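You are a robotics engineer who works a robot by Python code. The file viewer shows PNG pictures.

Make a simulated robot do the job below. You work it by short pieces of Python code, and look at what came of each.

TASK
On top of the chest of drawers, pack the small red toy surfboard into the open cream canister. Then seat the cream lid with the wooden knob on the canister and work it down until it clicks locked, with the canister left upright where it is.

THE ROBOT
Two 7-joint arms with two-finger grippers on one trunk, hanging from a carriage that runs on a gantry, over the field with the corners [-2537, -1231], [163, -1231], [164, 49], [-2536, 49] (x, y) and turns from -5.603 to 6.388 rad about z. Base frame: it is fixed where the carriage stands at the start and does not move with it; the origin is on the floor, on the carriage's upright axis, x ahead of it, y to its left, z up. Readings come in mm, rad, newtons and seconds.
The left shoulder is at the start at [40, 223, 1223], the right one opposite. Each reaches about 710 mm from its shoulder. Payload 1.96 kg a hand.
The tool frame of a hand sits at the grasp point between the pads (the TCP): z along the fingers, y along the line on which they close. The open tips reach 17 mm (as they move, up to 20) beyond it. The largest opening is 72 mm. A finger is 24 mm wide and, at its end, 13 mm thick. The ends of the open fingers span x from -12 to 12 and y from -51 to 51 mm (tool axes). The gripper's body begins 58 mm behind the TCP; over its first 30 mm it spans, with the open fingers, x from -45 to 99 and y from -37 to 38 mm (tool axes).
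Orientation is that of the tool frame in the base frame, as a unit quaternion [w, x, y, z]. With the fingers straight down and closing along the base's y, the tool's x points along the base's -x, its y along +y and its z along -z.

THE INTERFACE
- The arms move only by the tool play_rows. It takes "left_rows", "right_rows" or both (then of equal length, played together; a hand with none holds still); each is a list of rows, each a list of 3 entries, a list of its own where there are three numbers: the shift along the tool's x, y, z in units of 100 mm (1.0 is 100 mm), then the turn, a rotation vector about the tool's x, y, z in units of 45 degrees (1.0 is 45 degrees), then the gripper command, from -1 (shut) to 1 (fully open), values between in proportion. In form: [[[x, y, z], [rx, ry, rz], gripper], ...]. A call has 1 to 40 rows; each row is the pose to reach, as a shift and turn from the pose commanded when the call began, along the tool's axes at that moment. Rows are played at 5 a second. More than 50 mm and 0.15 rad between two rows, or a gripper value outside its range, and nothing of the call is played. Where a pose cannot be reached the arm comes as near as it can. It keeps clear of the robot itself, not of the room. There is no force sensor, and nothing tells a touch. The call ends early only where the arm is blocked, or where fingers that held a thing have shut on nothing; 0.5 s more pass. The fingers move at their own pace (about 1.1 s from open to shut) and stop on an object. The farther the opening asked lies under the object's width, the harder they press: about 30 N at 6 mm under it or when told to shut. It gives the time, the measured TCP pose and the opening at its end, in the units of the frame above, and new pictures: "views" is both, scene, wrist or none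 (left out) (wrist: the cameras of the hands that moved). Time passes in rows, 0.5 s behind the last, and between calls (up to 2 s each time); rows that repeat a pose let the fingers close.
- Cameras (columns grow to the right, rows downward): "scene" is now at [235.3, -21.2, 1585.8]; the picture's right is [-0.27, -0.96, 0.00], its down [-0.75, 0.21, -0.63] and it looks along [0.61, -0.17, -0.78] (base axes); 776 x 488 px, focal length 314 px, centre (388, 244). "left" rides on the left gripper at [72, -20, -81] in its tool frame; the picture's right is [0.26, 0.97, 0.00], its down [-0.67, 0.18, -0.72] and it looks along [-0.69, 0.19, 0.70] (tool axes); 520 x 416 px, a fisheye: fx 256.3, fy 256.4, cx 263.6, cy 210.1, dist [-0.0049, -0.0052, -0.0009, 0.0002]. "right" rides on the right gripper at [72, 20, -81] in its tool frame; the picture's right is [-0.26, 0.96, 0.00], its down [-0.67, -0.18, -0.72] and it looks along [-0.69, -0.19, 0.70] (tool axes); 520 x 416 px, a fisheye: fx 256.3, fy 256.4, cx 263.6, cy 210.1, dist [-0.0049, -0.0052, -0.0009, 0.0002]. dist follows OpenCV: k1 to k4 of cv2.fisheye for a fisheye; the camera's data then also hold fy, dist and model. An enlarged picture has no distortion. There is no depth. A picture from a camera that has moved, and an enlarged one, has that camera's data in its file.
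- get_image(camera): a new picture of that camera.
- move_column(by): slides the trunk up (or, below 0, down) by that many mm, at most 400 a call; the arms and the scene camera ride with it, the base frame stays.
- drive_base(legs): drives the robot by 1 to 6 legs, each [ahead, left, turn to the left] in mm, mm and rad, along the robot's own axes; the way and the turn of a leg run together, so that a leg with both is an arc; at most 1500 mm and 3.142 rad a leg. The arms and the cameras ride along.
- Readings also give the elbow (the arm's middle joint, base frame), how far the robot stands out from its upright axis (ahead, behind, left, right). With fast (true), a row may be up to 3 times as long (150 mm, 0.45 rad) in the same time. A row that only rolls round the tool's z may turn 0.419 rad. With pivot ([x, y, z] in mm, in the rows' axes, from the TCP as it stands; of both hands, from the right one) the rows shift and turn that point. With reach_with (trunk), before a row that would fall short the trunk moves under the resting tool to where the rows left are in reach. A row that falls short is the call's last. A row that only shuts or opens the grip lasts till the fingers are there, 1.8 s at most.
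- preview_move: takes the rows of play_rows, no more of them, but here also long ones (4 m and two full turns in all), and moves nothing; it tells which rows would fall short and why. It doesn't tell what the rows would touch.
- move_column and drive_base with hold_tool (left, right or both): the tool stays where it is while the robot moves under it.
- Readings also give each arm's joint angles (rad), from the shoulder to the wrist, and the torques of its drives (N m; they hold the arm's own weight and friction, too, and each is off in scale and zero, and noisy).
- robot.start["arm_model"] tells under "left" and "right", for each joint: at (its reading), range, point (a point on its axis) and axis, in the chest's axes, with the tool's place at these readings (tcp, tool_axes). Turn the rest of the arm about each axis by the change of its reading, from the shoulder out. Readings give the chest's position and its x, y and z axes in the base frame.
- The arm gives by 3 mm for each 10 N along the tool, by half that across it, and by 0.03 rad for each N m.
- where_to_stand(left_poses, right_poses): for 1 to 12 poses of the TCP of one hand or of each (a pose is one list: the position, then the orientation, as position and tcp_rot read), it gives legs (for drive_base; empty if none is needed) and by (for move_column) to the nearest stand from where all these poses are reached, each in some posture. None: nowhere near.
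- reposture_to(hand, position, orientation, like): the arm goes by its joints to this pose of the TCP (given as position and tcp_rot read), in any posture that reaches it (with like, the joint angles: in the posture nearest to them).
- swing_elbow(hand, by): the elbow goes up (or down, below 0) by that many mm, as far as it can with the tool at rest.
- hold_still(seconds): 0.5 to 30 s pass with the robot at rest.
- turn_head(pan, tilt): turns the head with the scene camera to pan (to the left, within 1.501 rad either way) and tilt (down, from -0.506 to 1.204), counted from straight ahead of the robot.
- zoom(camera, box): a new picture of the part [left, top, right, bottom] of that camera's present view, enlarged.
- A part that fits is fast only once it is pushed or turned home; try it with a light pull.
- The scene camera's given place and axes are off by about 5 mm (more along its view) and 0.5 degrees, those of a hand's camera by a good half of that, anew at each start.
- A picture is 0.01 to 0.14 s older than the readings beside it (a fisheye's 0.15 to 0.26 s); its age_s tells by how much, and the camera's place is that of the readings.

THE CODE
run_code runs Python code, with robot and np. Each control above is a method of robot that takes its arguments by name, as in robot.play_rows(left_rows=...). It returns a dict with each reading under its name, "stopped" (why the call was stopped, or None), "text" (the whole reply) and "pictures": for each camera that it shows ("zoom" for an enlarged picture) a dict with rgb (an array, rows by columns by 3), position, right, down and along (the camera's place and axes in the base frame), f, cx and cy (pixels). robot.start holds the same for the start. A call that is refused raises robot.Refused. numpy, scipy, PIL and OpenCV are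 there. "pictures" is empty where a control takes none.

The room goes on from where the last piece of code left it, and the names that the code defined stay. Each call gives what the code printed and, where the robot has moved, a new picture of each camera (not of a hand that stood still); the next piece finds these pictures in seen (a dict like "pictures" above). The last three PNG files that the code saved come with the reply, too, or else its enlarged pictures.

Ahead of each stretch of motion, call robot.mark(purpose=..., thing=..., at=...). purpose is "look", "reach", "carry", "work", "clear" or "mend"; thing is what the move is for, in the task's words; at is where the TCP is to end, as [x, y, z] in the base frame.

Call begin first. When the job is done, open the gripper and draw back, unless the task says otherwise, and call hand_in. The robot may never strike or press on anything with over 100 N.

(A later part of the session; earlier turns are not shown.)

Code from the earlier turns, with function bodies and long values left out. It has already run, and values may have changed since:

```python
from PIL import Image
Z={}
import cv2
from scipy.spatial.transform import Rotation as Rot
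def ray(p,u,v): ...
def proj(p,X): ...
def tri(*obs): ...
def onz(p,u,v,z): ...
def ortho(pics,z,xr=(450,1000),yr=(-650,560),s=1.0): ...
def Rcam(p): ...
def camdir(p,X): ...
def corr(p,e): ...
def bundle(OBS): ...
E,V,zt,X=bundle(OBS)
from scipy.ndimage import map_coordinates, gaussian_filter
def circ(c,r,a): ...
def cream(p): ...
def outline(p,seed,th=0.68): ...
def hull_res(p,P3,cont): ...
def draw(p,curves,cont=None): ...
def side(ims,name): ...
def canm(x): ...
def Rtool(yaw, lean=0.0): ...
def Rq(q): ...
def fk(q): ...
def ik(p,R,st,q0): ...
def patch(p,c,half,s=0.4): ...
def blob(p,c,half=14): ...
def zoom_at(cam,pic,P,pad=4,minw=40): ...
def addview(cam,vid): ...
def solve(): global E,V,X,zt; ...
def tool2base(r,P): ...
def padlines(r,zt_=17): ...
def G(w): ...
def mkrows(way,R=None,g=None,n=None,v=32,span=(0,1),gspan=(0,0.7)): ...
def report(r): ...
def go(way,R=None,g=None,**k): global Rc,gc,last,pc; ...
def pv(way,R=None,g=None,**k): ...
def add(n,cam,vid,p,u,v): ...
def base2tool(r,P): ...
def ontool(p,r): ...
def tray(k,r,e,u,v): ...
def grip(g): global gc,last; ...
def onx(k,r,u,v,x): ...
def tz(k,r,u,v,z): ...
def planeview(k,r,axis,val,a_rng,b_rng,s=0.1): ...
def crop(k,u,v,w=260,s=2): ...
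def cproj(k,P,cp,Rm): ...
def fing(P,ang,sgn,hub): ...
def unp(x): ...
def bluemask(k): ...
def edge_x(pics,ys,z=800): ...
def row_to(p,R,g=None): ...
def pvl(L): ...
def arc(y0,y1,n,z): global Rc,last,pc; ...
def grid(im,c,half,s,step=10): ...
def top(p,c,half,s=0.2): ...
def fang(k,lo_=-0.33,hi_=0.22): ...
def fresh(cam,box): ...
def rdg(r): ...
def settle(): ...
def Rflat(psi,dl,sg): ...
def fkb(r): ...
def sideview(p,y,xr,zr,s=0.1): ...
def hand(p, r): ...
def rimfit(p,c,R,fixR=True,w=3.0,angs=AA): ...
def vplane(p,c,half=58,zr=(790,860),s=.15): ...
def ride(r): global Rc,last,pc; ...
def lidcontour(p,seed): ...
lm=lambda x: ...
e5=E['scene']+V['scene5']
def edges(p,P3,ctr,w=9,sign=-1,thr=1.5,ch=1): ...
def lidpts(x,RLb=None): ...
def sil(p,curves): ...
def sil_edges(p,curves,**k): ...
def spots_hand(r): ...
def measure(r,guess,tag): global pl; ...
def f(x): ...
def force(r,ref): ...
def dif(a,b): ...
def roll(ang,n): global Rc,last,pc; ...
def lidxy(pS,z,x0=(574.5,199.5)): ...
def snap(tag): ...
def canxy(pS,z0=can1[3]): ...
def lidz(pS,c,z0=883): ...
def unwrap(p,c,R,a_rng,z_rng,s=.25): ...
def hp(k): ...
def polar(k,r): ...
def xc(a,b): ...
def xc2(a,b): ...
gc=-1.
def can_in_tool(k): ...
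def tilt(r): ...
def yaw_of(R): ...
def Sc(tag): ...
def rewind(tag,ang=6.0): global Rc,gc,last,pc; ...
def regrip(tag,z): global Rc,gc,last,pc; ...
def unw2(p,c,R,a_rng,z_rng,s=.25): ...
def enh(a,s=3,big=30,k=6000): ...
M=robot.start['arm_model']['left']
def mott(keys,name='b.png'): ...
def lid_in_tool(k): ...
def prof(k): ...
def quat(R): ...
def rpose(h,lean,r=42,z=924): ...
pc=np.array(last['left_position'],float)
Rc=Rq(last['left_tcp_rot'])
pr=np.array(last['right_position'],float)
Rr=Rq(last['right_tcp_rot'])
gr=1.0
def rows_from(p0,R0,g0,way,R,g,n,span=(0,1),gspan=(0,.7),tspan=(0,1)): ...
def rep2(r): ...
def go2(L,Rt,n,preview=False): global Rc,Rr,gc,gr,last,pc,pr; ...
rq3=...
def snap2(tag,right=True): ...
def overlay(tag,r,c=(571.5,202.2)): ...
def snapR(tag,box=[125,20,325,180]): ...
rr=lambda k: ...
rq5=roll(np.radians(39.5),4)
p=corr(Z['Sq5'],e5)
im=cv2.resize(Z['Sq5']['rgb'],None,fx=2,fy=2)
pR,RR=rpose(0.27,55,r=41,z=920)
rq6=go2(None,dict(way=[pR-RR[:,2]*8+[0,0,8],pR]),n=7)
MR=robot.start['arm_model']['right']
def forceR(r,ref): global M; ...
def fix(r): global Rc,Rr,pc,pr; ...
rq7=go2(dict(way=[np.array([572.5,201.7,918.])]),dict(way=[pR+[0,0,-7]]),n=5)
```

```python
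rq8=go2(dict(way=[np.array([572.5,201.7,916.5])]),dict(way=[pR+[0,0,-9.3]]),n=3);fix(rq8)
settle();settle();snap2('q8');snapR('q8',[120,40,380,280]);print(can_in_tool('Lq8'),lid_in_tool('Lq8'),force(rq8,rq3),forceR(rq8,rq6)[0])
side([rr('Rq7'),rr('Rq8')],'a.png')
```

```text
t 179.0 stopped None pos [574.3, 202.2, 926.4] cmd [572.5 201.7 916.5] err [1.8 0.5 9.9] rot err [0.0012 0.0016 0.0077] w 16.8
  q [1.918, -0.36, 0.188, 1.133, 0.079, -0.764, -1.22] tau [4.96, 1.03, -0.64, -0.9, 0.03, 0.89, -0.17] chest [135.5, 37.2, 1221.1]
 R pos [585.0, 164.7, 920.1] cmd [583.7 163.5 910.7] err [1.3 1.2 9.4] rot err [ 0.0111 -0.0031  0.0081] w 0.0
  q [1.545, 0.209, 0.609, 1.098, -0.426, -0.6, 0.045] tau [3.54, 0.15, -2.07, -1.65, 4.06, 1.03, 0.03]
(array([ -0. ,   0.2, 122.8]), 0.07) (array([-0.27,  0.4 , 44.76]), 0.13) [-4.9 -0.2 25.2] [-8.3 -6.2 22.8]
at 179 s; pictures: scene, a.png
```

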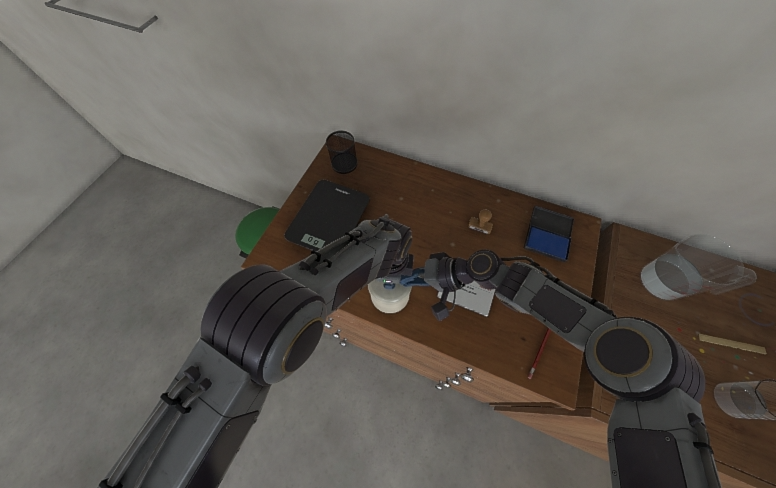

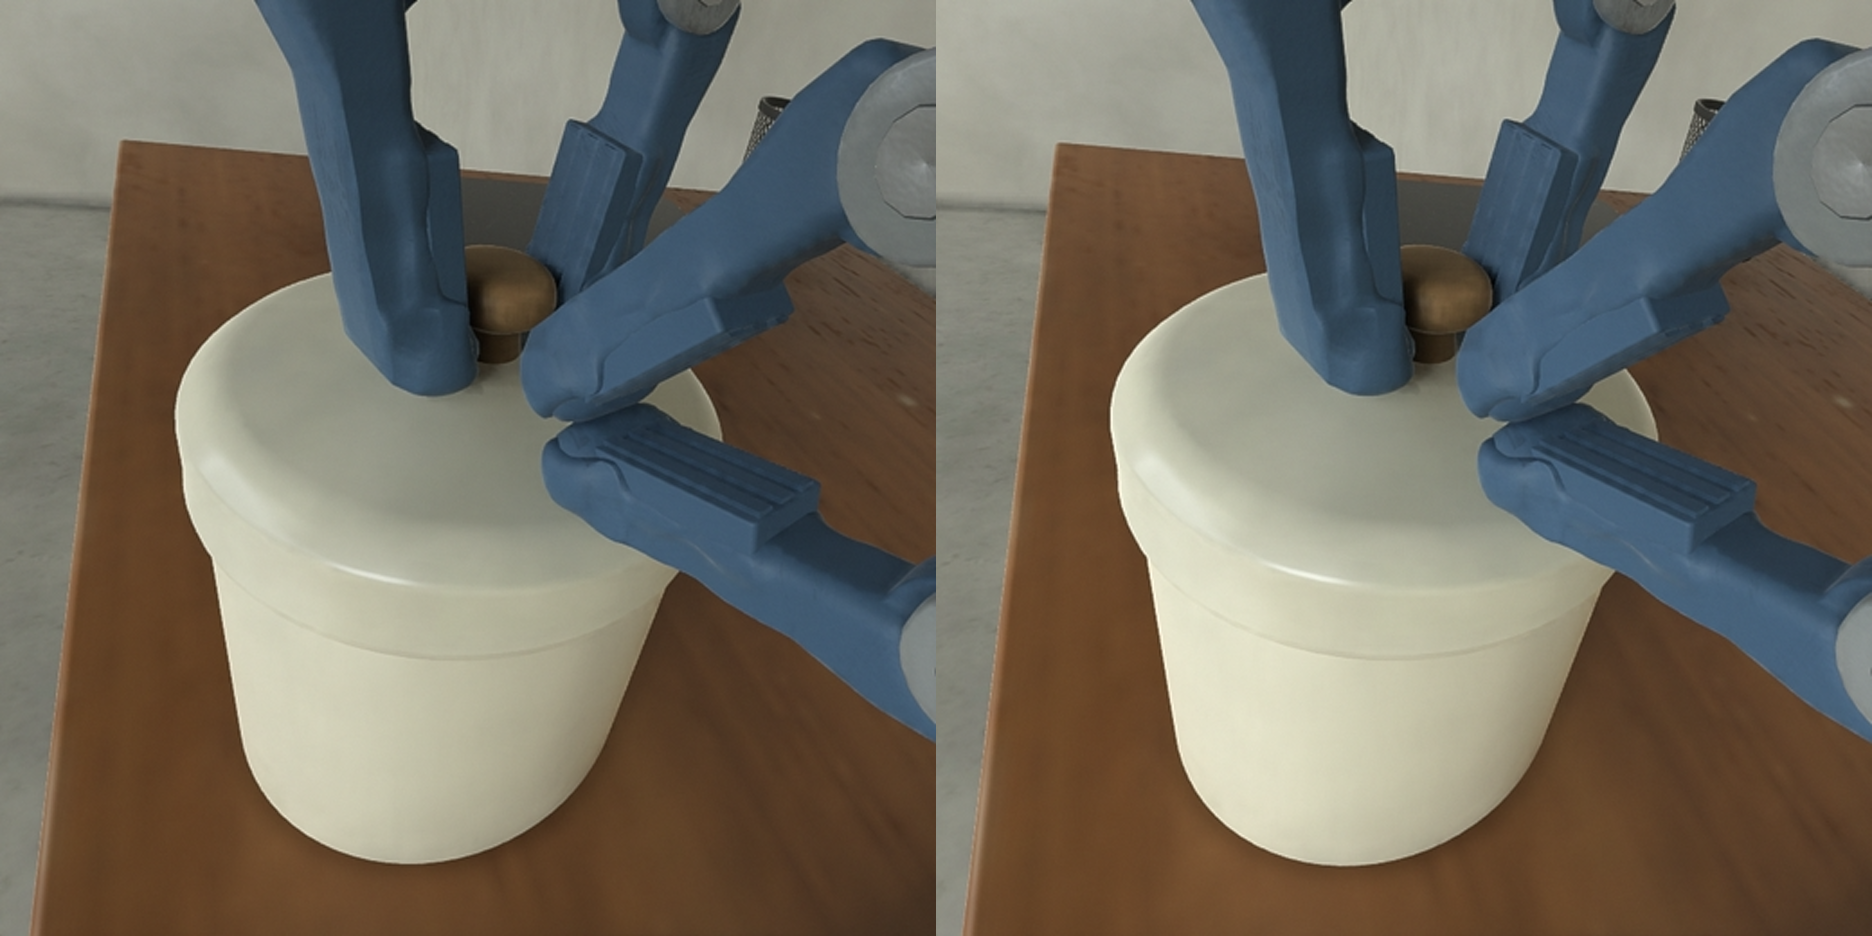

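```python
rq9=go2(dict(way=[np.array([572.8,201.7,915.3])],tspan=(0,.5)),dict(way=[pR+[0.3,0.5,-10.8]],tspan=(0,.5)),n=5);fix(rq9)
settle();settle();snap2('q9');snapR('q9',[120,40,380,280]);print(can_in_tool('Lq9'),lid_in_tool('Lq9'),force(rq9,rq3),forceR(rq9,rq6)[0])
side([rr('Rq8'),rr('Rq9')],'a.png')
```

```text
t 180.0 stopped None pos [575.9, 202.1, 926.6] cmd [572.8 201.7 915.3] err [ 3.1  0.4 11.3] rot err [-0.0004  0.0028  0.0077] w 16.8
  q [1.915, -0.36, 0.187, 1.124, 0.079, -0.77, -1.22] tau [5.01, 1.27, -0.53, -0.89, -0.11, 1.83, -0.22] chest [135.3, 37.5, 1220.9]
 R pos [585.5, 164.5, 919.6] cmd [584.  164.  909.2] err [ 1.5  0.5 10.4] rot err [ 0.0136 -0.0009  0.0092] w 0.0
  q [1.541, 0.211, 0.611, 1.093, -0.429, -0.602, 0.044] tau [2.99, 0.38, -2.81, -0.93, 5.02, 1.06, -0.02]
(array([  0.1,   0.2, 122.6]), 0.07) (array([-0.25,  0.39, 44.74]), 0.12) [-7.2 -0.  26.9] [-7.5 -4.9 24. ]
at 180 s; pictures: scene, a.png
```

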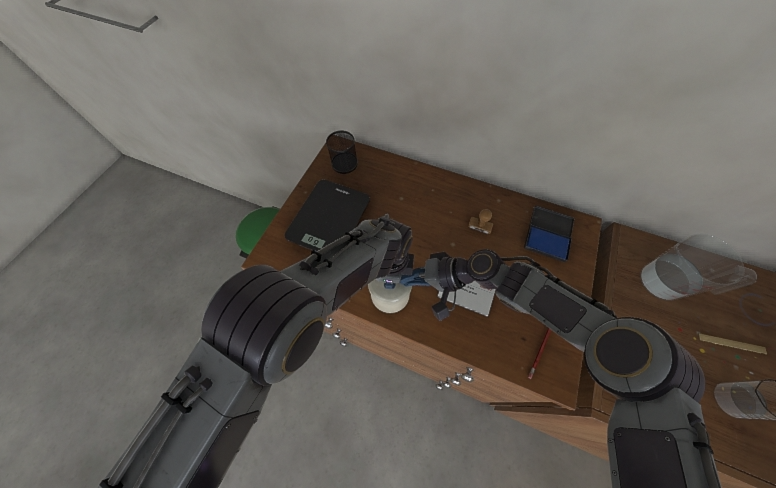

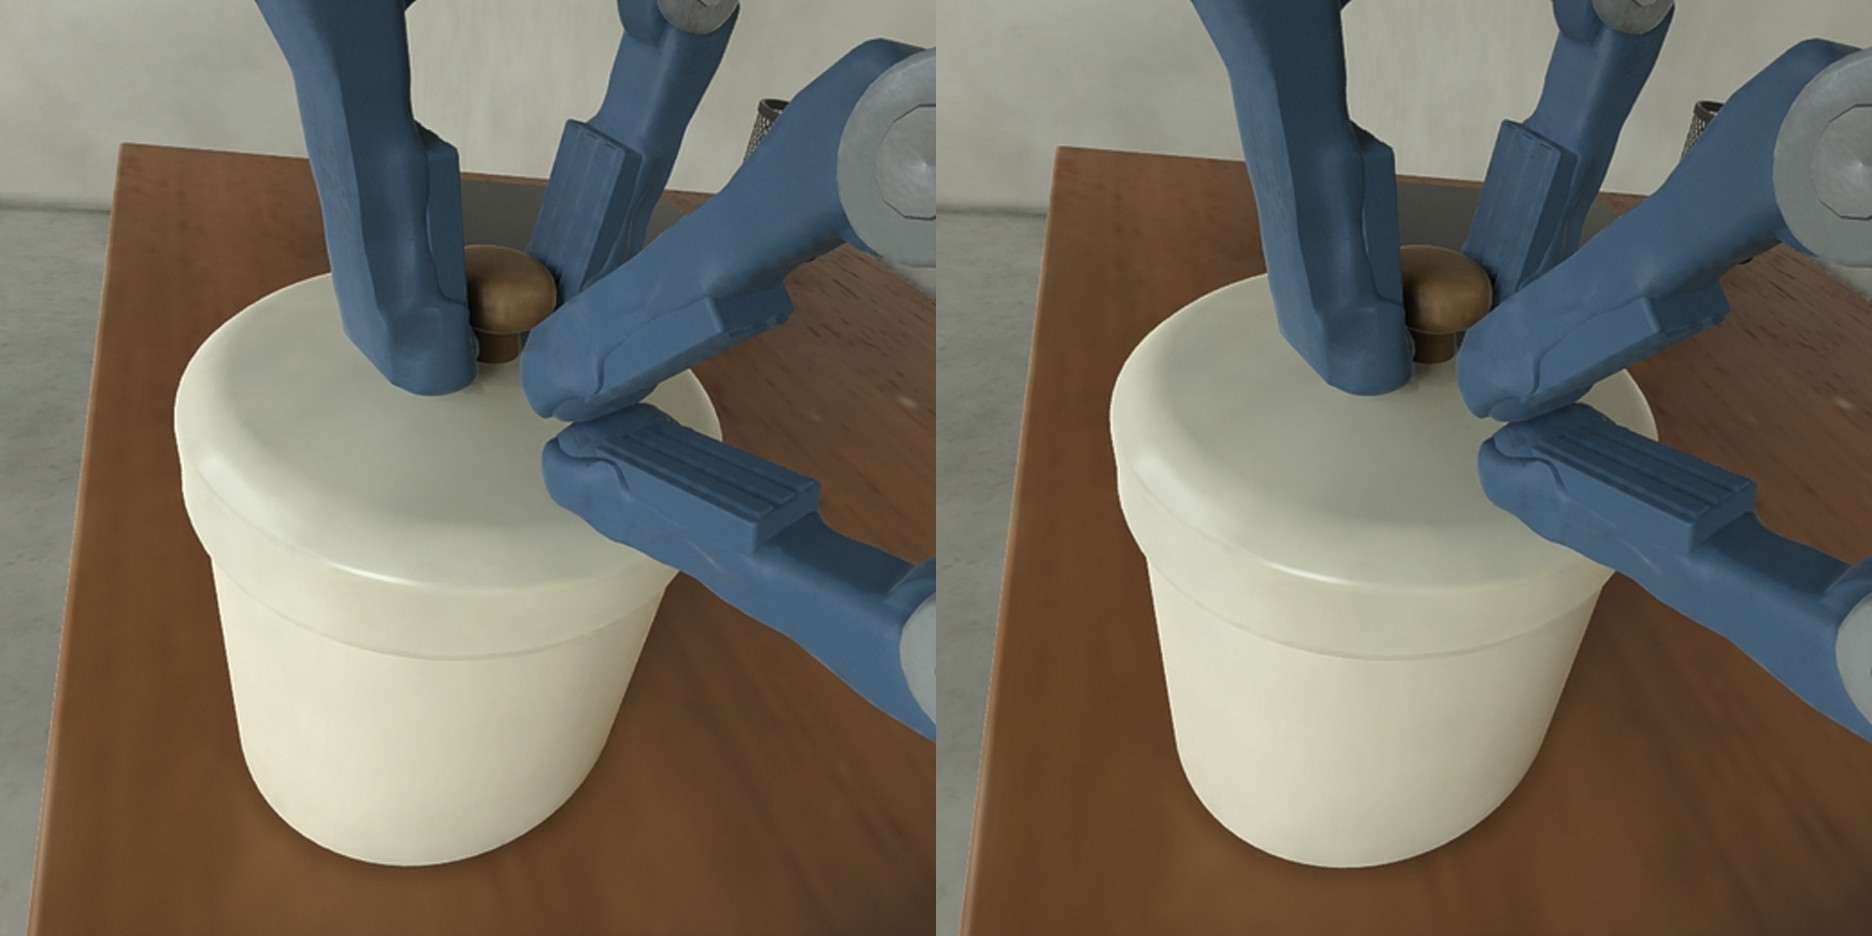

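```python
pO=pR-RR[:,2]*40+[0,0,-5]
robot.mark(purpose='clear',thing='cream lid with the wooden knob',at=list(map(float,pO)))
rs0=go2(dict(way=[np.array([573.3,202.3,924.5])],tspan=(0.2,1)),dict(way=[pR+[0,0,4],pO]),n=7);fix(rs0)
settle();settle();snap2('s0');snapR('s0',[100,20,340,240]);print(can_in_tool('Ls0'),lid_in_tool('Ls0'),force(rs0,rq3))
```

```text
t 182.4 stopped None pos [574.2, 201.8, 926.4] cmd [573.3 202.3 924.5] err [ 0.9 -0.5  1.9] rot err [-0.0024 -0.0032  0.0033] w 16.8
  q [1.922, -0.36, 0.187, 1.134, 0.075, -0.759, -1.222] tau [13.02, 2.12, 0.38, -3.69, -0.17, -0.28, 0.0] chest [134.8, 37.4, 1220.8]
 R pos [590.5, 131.1, 938.0] cmd [592.5 131.9 937.9] err [-2.  -0.8  0.1] rot err [-0.0005 -0.0036  0.0018] w 0.0
  q [1.648, 0.305, 0.559, 1.229, -0.436, -0.607, 0.03] tau [9.89, -0.67, 3.71, -1.39, -1.89, 0.02, 0.02]
(array([  0.1,   0.2, 122.8]), 0.07) (array([-0.25,  0.4 , 44.72]), 0.12) [1.3 0.3 1.9]
at 182 s; pictures: scene, right, 1046_zoom.png, 1047_zoom.png, 1048_zoom.png
```

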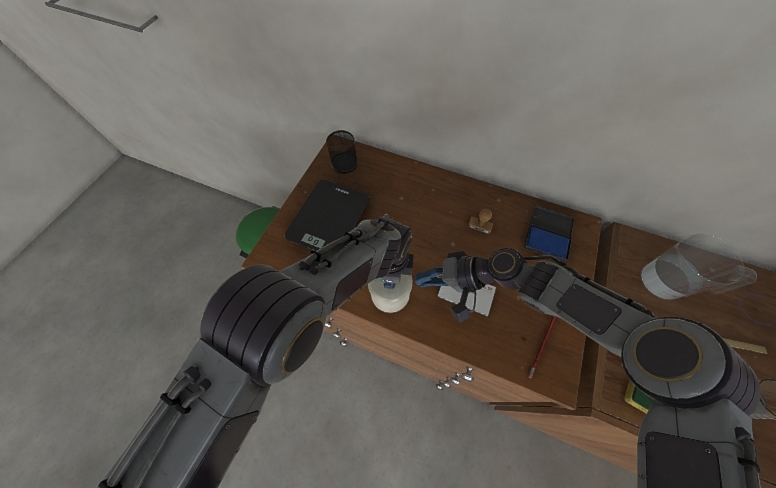

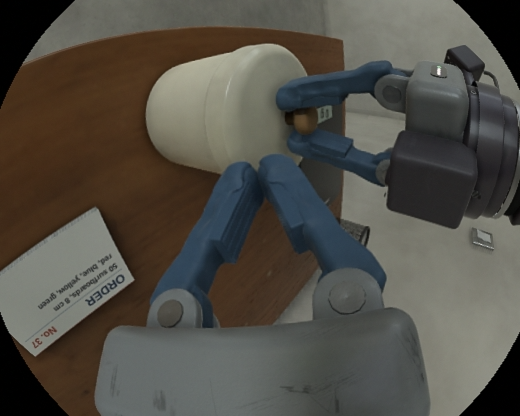

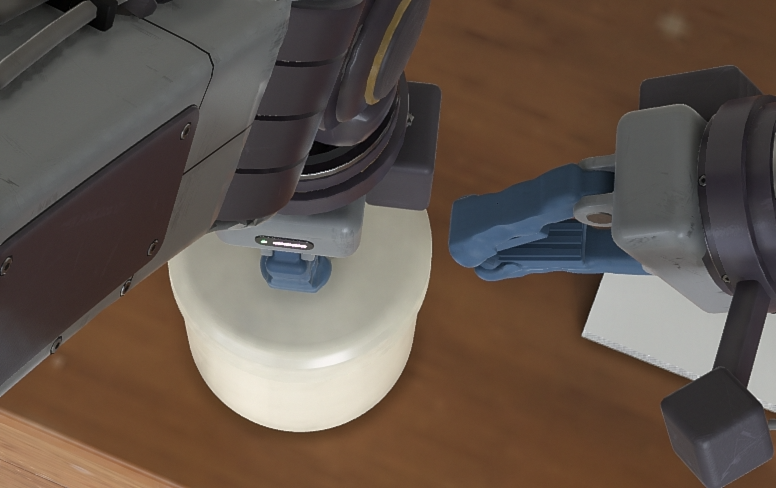

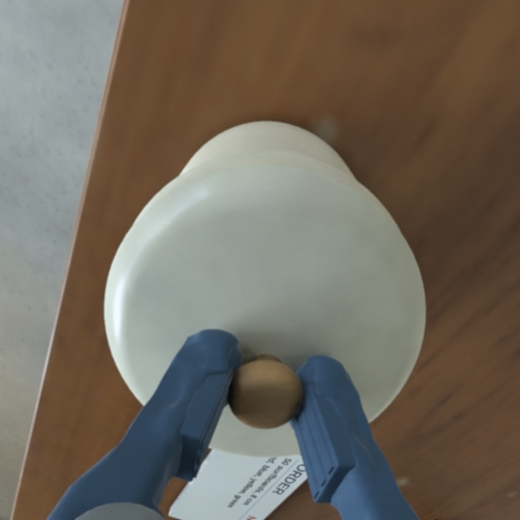

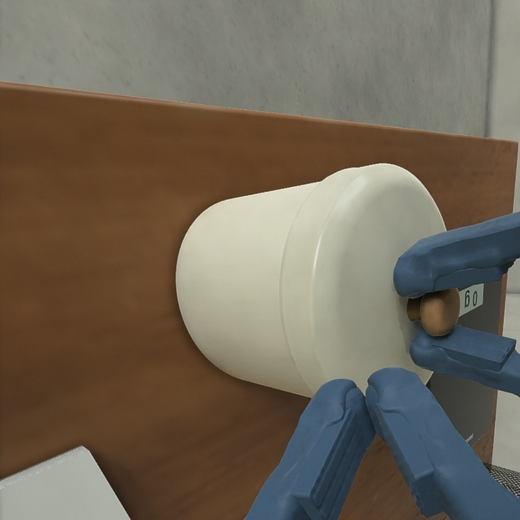

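```python
def sideM(k):
    g=Z[k]['rgb'].astype(float).mean(2)
    def edge(rows,c0,c1,kind):
        v=g[rows[0]:rows[1]].mean(0);x=np.arange(c0,c1,.02);v=map_coordinates(v,[x],order=3);v=gaussian_filter(v,30)
        d=np.abs(np.gradient(v)) if kind=='e' else -(v-gaussian_filter(v,200));return round(x[50+d[50:-50].argmax()],2)
    return dict(base=edge((276,286),165,195,'e'),line=edge((284,294),272,302,'l'),knob=edge((308,316),450,478,'e'),card=edge((492,493),105,125,'e'))
print(sideM('Rs0'))
robot.mark(purpose='work',thing='cream lid with the wooden knob',at=[573.3,202.3,928.5])
for i,z in enumerate((925.5,926.5,927.5,928.5),1):
    r=go2(dict(way=[np.array([573.3,202.3,z])]),None,n=1);globals()['rs%d'%i]=r
    settle();snap2('s%d'%i);snapR('s%d'%i,[100,20,340,240]);m=sideM('Rs%d'%i);print('>>',z,m,can_in_tool('Ls%d'%i),force(r,rq3))
side([rr('Rs0'),rr('Rs4')],'a.png')
```

```text
{'base': np.float64(175.3), 'line': np.float64(280.04), 'knob': np.float64(458.82), 'card': np.float64(114.08)}
t 183.1 stopped None pos [572.9, 201.9, 925.0] cmd [573.3 202.3 925.5] err [-0.4 -0.4 -0.5] rot err [-0.0024 -0.0032  0.0033] w 16.8
  q [1.922, -0.36, 0.187, 1.136, 0.075, -0.761, -1.222] tau [14.43, 2.12, 0.08, -4.69, -0.06, -0.05, 0.0] chest [134.3, 38.0, 1220.0]
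 R pos [590.1, 131.0, 937.5] cmd [592.5 131.9 937.9] err [-2.4 -0.9 -0.4] rot err [-0.0005 -0.0036  0.0018] w 0.0
  q [1.646, 0.305, 0.559, 1.227, -0.436, -0.607, 0.03] tau [9.85, -0.66, 3.92, -1.32, -2.0, -0.03, -0.01]
>> 925.5 {'base': np.float64(175.6), 'line': np.float64(279.46), 'knob': np.float64(459.0), 'card': np.float64(114.54)} (array([  0.2,   0.9, 122.8]), 0.08) [-0.2  0.2 -0.3]
t 183.6 stopped None pos [574.6, 202.9, 926.8] cmd [573.3 202.3 926.5] err [1.3 0.6 0.3] rot err [-0.004  -0.002   0.0033] w 16.8
  q [1.925, -0.358, 0.187, 1.136, 0.073, -0.764, -1.223] tau [14.17, 2.88, -0.49, -4.71, 0.07, -0.01, -0.03] chest [134.2, 38.0, 1220.1]
 R pos [590.9, 129.2, 937.7] cmd [592.5 131.9 937.9] err [-1.6 -2.7 -0.2] rot err [-0.0005 -0.0036  0.0018] w 0.0
  q [1.644, 0.304, 0.559, 1.225, -0.438, -0.607, 0.03] tau [9.91, -0.31, 3.68, -1.29, -1.91, 0.05, 0.01]
>> 926.5 {'base': np.float64(176.06), 'line': np.float64(280.76), 'knob': np.float64(460.74), 'card': np.float64(114.58)} (array([  0.2,   0.9, 123.2]), 0.08) [-1.  -1.3  0.9]
t 184.1 stopped None pos [572.4, 204.7, 927.4] cmd [573.3 202.3 927.5] err [-0.9  2.4 -0.1] rot err [-0.004  -0.002   0.0033] w 16.8
  q [1.929, -0.356, 0.187, 1.141, 0.072, -0.763, -1.223] tau [14.96, 2.88, -0.26, -4.22, 0.11, -0.09, -0.01] chest [134.2, 37.9, 1220.1]
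 R pos [590.9, 129.1, 937.6] cmd [592.5 131.9 937.9] err [-1.6 -2.8 -0.3] rot err [-0.0008 -0.0019  0.0028] w 0.0
  q [1.644, 0.304, 0.559, 1.225, -0.438, -0.607, 0.03] tau [10.06, 0.0, 3.65, -1.17, -1.92, 0.02, 0.03]
>> 927.5 {'base': np.float64(176.56), 'line': np.float64(285.92), 'knob': np.float64(464.86), 'card': np.float64(115.08)} (array([ -0.5,   0.2, 124.2]), 0.07) [ 1.5 -1.3 -2.3]
t 184.5 stopped None pos [573.9, 204.7, 929.2] cmd [573.3 202.3 928.5] err [0.6 2.4 0.7] rot err [-0.004  -0.002   0.0033] w 16.8
  q [1.932, -0.356, 0.188, 1.141, 0.072, -0.764, -1.223] tau [14.98, 2.08, -0.21, -4.27, 0.16, -0.11, 0.03] chest [134.2, 37.9, 1220.1]
 R pos [590.9, 129.1, 937.5] cmd [592.5 131.9 937.9] err [-1.6 -2.8 -0.4] rot err [-0.0008 -0.0019  0.0028] w 0.0
  q [1.644, 0.304, 0.559, 1.225, -0.438, -0.607, 0.03] tau [10.01, -0.3, 3.7, -1.5, -1.93, 0.03, 0.03]
>> 928.5 {'base': np.float64(177.24), 'line': np.float64(288.68), 'knob': np.float64(467.84), 'card': np.float64(115.36)} (array([ -1. ,   0.3, 124.8]), 0.06) [ 1.6 -0.5 -2.3]
at 184 s; pictures: scene, a.png
```

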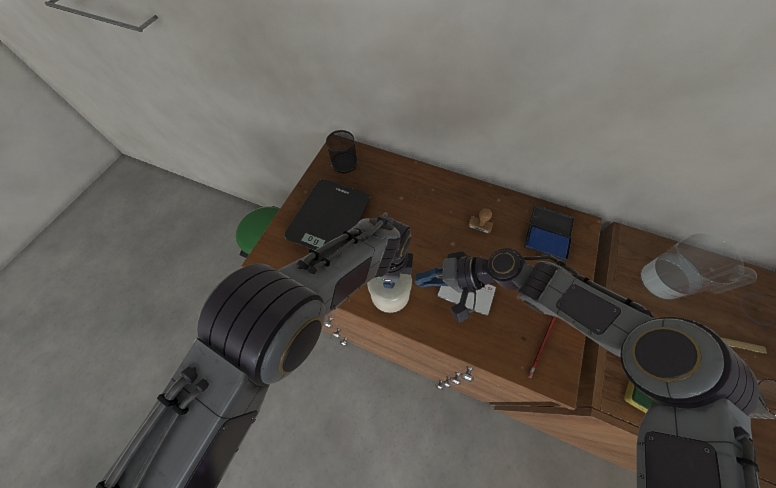

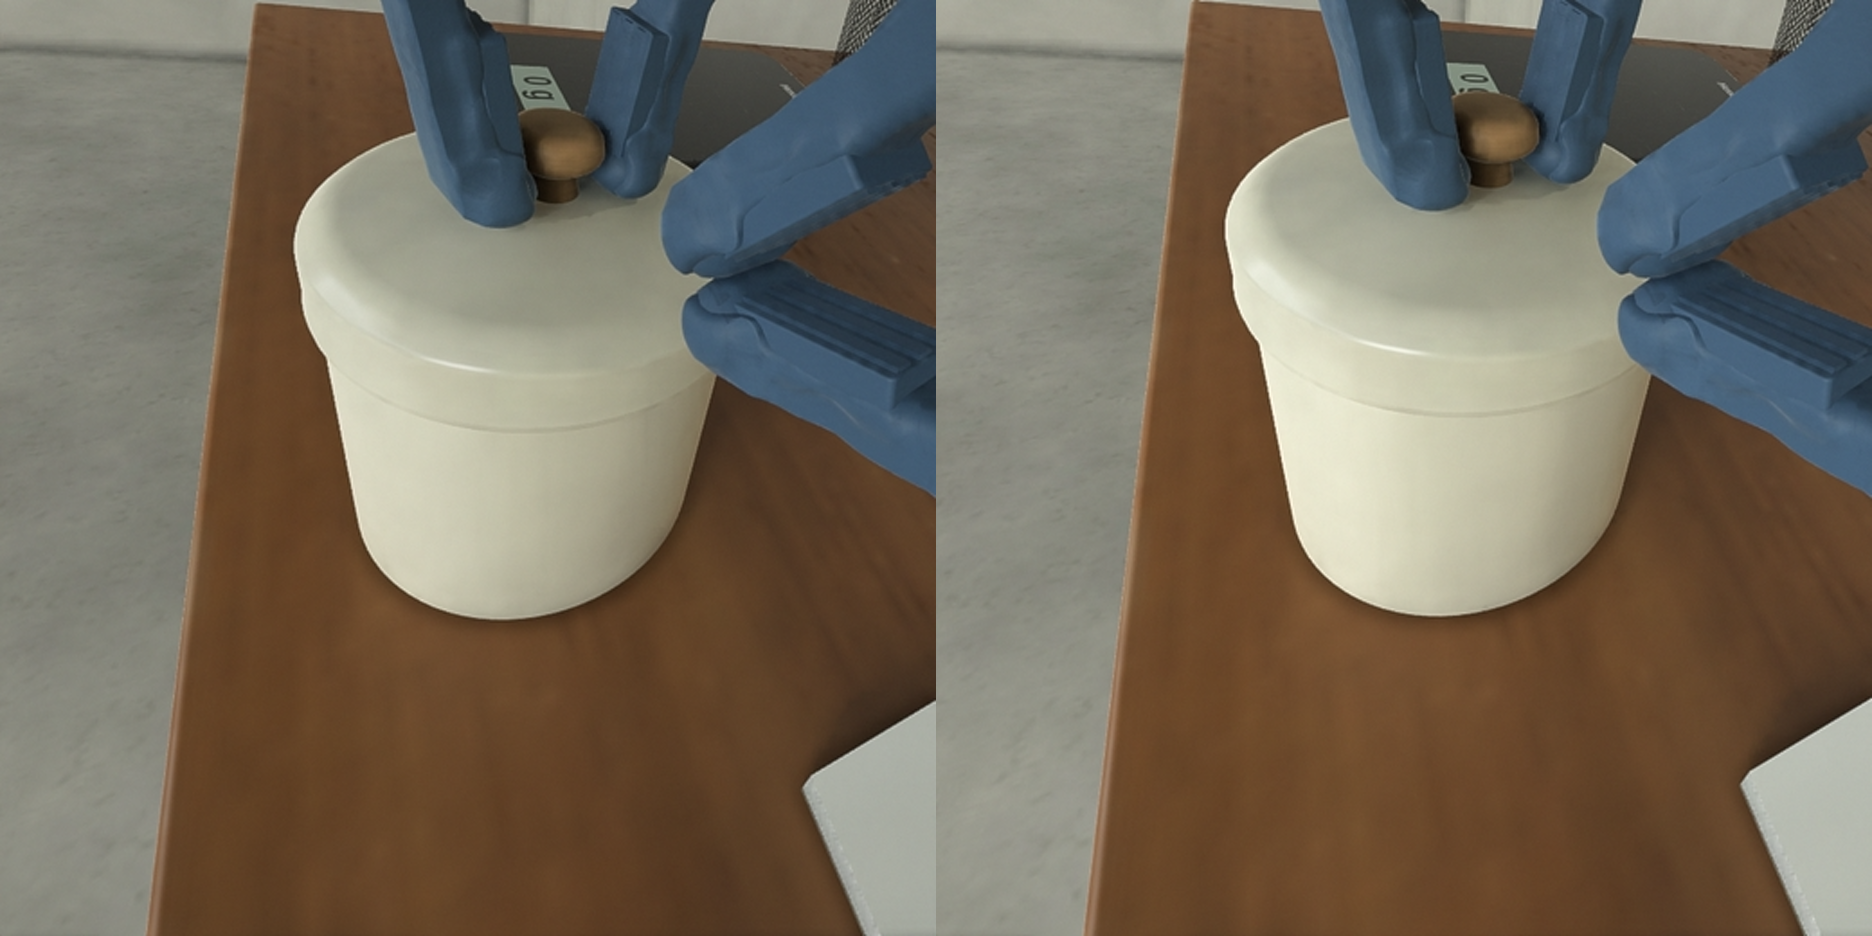

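```python
def en3(u,s=1.5,big=25,k=5000):
    d=np.log(np.maximum(u,1));d=gaussian_filter(d,(s,s,0));d-=np.median(d,0,keepdims=True);d-=gaussian_filter(np.clip(d,-.05,.05),(big,big*2,0));return np.clip(128+d*k,0,255).astype(np.uint8).copy()
ims=[]
for k,c in [('q3',(571.8,202.4)),('q4',(571.8,202.4)),('q5',(573.3,203.3)),('s0',(573.8,203.3))]:
    u=unw2(corr(Z['S'+k],e5),c,48,(-210,-110),(806,870),s=.25);a=en3(u,2.5)
    u=unw2(corr(Z['R'+k],E['right']),c,48,(-150,-50),(806,870),s=.25);b=en3(u,2.5)
    for im,a0 in((a,-210),(b,-150)):
        for t in range(0,100,10): cv2.putText(im,str(a0+t),(t*4,12),0,.33,(255,0,0));im[14:20,t*4]=(255,0,0)
    cv2.putText(a,k,(5,250),0,.7,(255,0,0),2);ims.append(np.hstack([a,b]))
p=Sc('44');u=unw2(p,canxy(p),48,(-210,-110),(806,870),s=.25);a=en3(u,2.5);b=en3(unw2(p,canxy(p),48,(-150,-50),(806,870),s=.25),2.5);ims.append(np.hstack([a,b]))
p=Sc('p3');u=unw2(p,canxy(p),48,(-210,-110),(806,870),s=.25);a=en3(u,2.5);b=en3(unw2(p,canxy(p),48,(-150,-50),(806,870),s=.25),2.5);ims.append(np.hstack([a,b]))
Image.fromarray(np.hstack([np.vstack([ims[0],ims[1],ims[5]]),np.vstack([ims[2],ims[3],ims[4]])])).save('a.png')
```

```text
at 184 s; pictures: a.png
```

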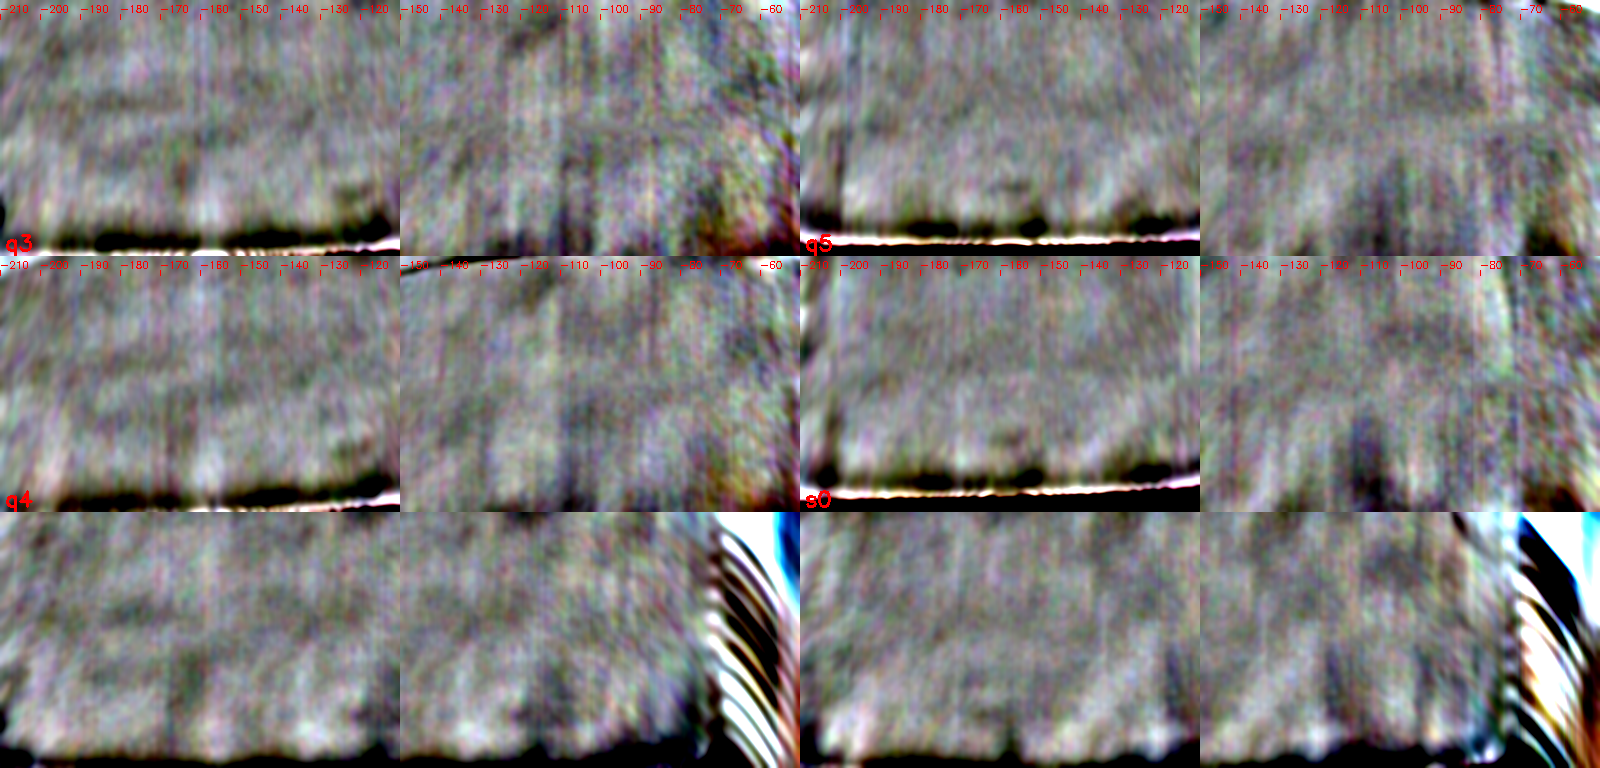

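```python
h=0.27;ahead=np.array([np.cos(h),np.sin(h),0]);leftv=np.array([-np.sin(h),np.cos(h),0])
RV=Rot.from_rotvec(ahead*np.radians(55)).as_matrix()@Rtool(np.degrees(h)+90)
print(Rot.from_matrix(Rr.T@RV).as_rotvec())
C=np.array([573.6,203.2,0]);pV=lambda r,z=860,s=0:C-leftv*r+ahead*s+[0,0,z]
n=18
b=rows_from(pr,Rr,gr,[pV(95,905),pV(68,862)],RV,1.0,n,gspan=(0,.8),tspan=(0,.7))
ang=-np.radians(238)
Lrows=[]
for i in range(1,n+1):
    t=np.clip(i/6,0,1);s=t*t*(3-2*t);t2=np.clip((i-12)/6,0,1);s2=t2*t2*(3-2*t2);t3=np.clip((i-2)/16,0,1);s3=t3*t3*(3-2*t3)
    Lrows.append([[0.,0.,float(-(s*(964-pc[2])-s2*17)/100)],[0.,0.,float(ang*s3/(np.pi/4))],gc])
t=robot.preview_move(left_rows=Lrows,right_rows=b[0])['text'];print(t)
if t.startswith('every'):
    robot.mark(purpose='mend',thing='cream lid with the wooden knob',at=[573.3,202.3,947.])
    rt0=robot.play_rows(left_rows=Lrows,right_rows=b[0]);last=rt0
    pc=np.array([pc[0],pc[1],947.]);Rc=Rc@Rot.from_rotvec([0,0,ang]).as_matrix();pr,Rr,gr=b[1:];rep2(rt0);print(rt0['text'])
    settle();settle();snap2('t0');print(can_in_tool('Lt0'),lid_in_tool('Lt0'));overlay('t0',rt0,(573.6,203.2))
```

```text
[-0.     -0.     -1.5708]
every row is in reach
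Traceback (most recent call last):
  File "code138", line 15, in <module>
    rt0=robot.play_rows(left_rows=Lrows,right_rows=b[0]);last=rt0
Refused: row 5 steps farther than a row can; nothing moved
at 184 s; pictures: scene
```

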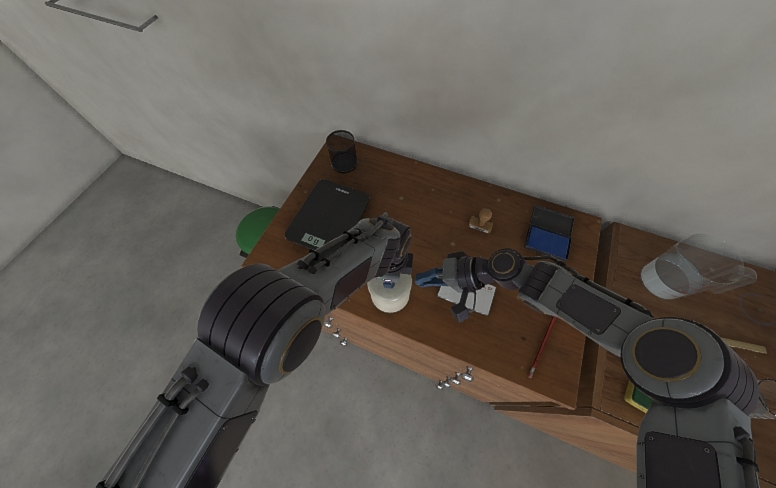

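```python
n=19
b=rows_from(pr,Rr,gr,[pV(95,905),pV(68,862)],RV,1.0,n,gspan=(0,.8),tspan=(0,.86))
w=np.r_[0,0,0,.05,.1,.14,.22,np.full(10,0.33),.22,.1];w[7:17]+=(abs(ang)-w.sum())/10;a_=-np.cumsum(w)
Lrows=[]
for i in range(1,n+1):
    t=np.clip(i/6,0,1);s=t*t*(3-2*t)
    Lrows.append([[0.,0.,float(-(s*(960-pc[2]))/100)],[0.,0.,float(a_[i-1]/(np.pi/4))],gc])
t=robot.preview_move(left_rows=Lrows,right_rows=b[0])['text'];print(t)
if t.startswith('every'):
    robot.mark(purpose='mend',thing='cream lid with the wooden knob',at=[573.3,202.3,960.])
    rt0=robot.play_rows(left_rows=Lrows,right_rows=b[0]);last=rt0
    pc=np.array([pc[0],pc[1],960.]);Rc=Rc@Rot.from_rotvec([0,0,ang]).as_matrix();pr,Rr,gr=b[1:];rep2(rt0);print(rt0['text'])
    settle();settle();snap2('t0');print(can_in_tool('Lt0'),lid_in_tool('Lt0'));overlay('t0',rt0,(573.6,203.2))
```

```text
every row is in reach
t 189.4 stopped None pos [573.9, 202.2, 961.6] cmd [573.3 202.3 960. ] err [ 0.6 -0.1  1.6] rot err [-0.0017  0.0023 -0.0052] w 16.8
  q [1.714, -0.148, 1.047, 0.831, 1.248, -0.468, 2.026] tau [14.85, 1.29, 3.19, -2.21, -0.04, 0.14, 0.02] chest [134.2, 38.0, 1220.0]
 R pos [591.3, 137.9, 862.6] cmd [591.7 137.7 862. ] err [-0.4  0.2  0.6] rot err [ 0.0003 -0.0025  0.0021] w 71.5
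  q [1.306, 0.084, 0.271, 0.658, -0.89, -0.576, -1.173] tau [10.46, -0.53, 1.71, -2.11, -1.86, 0.31, 0.03]
t: 189.4
left_position: [573.9, 202.2, 961.6]
left_tcp_rot: [0.001, 0.989, -0.146, -0.001]
left_gripper_width: 16.8
left_joint angles: [1.714, -0.148, 1.047, 0.831, 1.248, -0.468, 2.026]
left_joint torques: [14.85, 1.29, 3.19, -2.21, -0.04, 0.14, 0.02]
left_elbow: [373.5, 273.6, 1243.4]
right_position: [591.3, 137.9, 862.6]
right_tcp_rot: [-0.28, 0.707, -0.536, -0.367]
right_gripper_width: 71.5
right_joint angles: [1.306, 0.084, 0.271, 0.658, -0.89, -0.576, -1.173]
right_joint torques: [10.46, -0.53, 1.71, -2.11, -1.86, 0.31, 0.03]
right_elbow: [470.5, -113.9, 1124.3]
left joints allow a turn about the tool's z of: [6.109, -1.222]
right joints allow a turn about the tool's z of: [6.109, -2.094]
trunk travel left (down, up): [-542.0, 298.0]
robot x, y, heading: [133.0, 37.5, 0.273]
stands out: [565.0, 94.0, 281.0, 293.0]
chest position: [134.2, 38.0, 1220.0]
chest axes: [[0.9631, 0.269, 0.0], [-0.269, 0.9631, 0.0], [0.0, 0.0, 1.0]]
head pan, tilt: [0.12, 1.1]
(array([ -0.5,  -0.2, 158.3]), 3.78) (array([-0.31,  0.38, 44.79]), 0.15)
at 189 s; pictures: scene, right, left, a.png
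```

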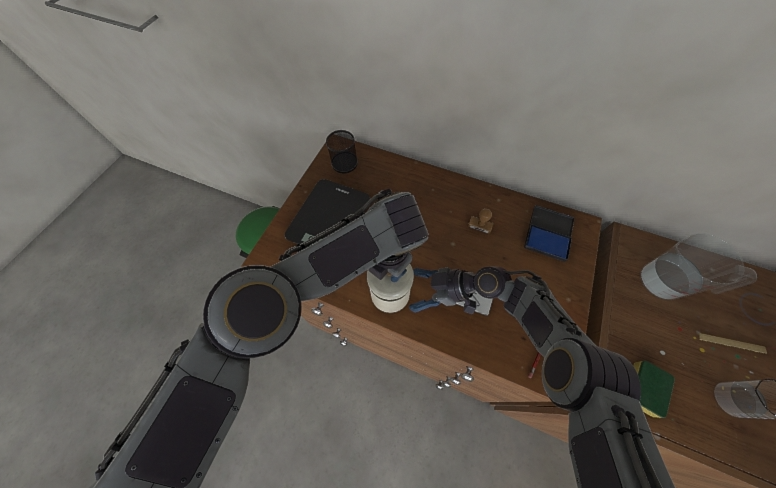

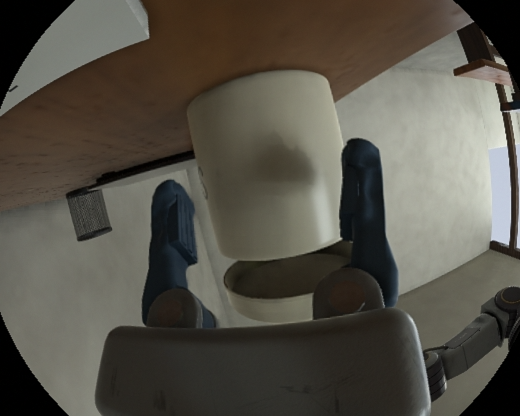

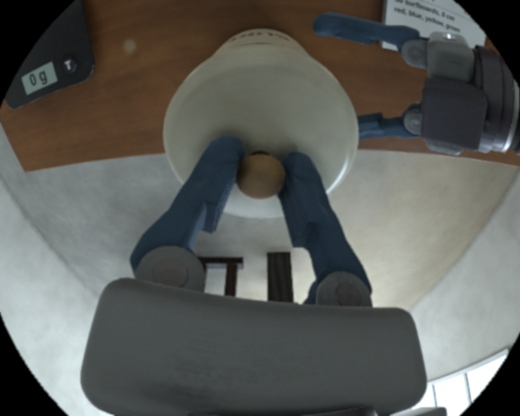

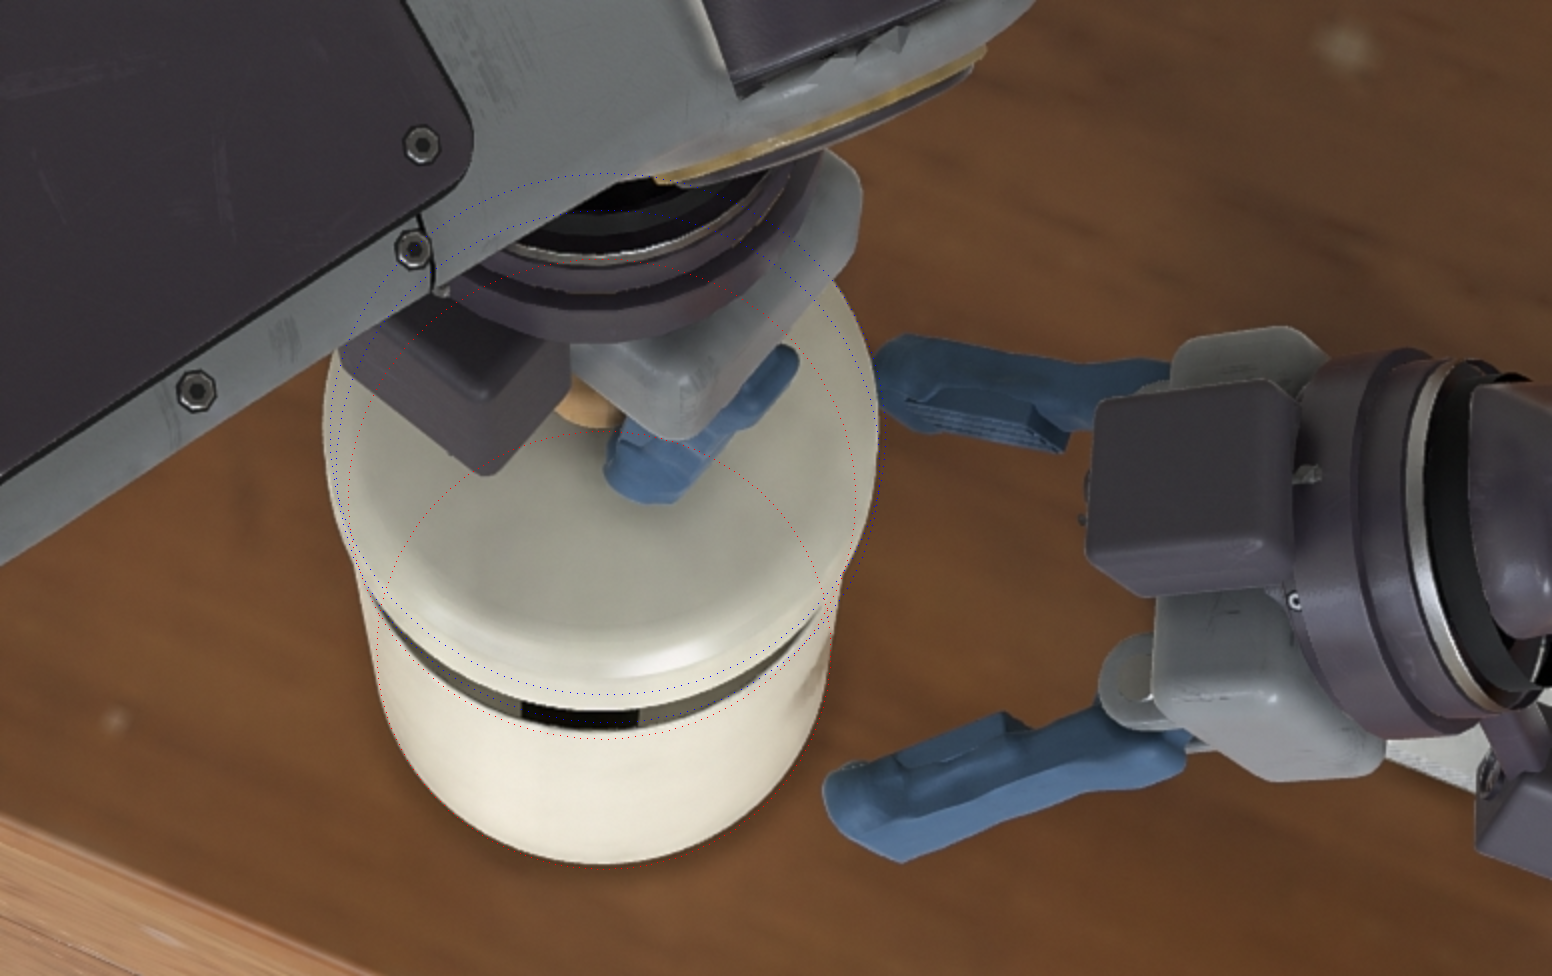

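```python
Z['Rt0u']=robot.zoom(camera='right',box=[205,215,365,335])['pictures']['zoom'];Z['Rt0']=robot.zoom(camera='right',box=[130,50,420,335])['pictures']['zoom']
acc=np.mean([robot.zoom(camera='right',box=[205,215,365,335])['pictures']['zoom']['rgb'].astype(float) for i in range(4)],0)
up=lambda a,f=2.5:cv2.resize(np.rot90(a,2).copy(),None,fx=f,fy=f,interpolation=cv2.INTER_CUBIC)
Image.fromarray(up((np.clip(acc/170,0,1)**.6*255).astype(np.uint8),3)).save('a.png');Image.fromarray(up(Z['Rt0']['rgb'],2)).save('b.png')
```

```text
at 189 s; pictures: a.png, b.png
```

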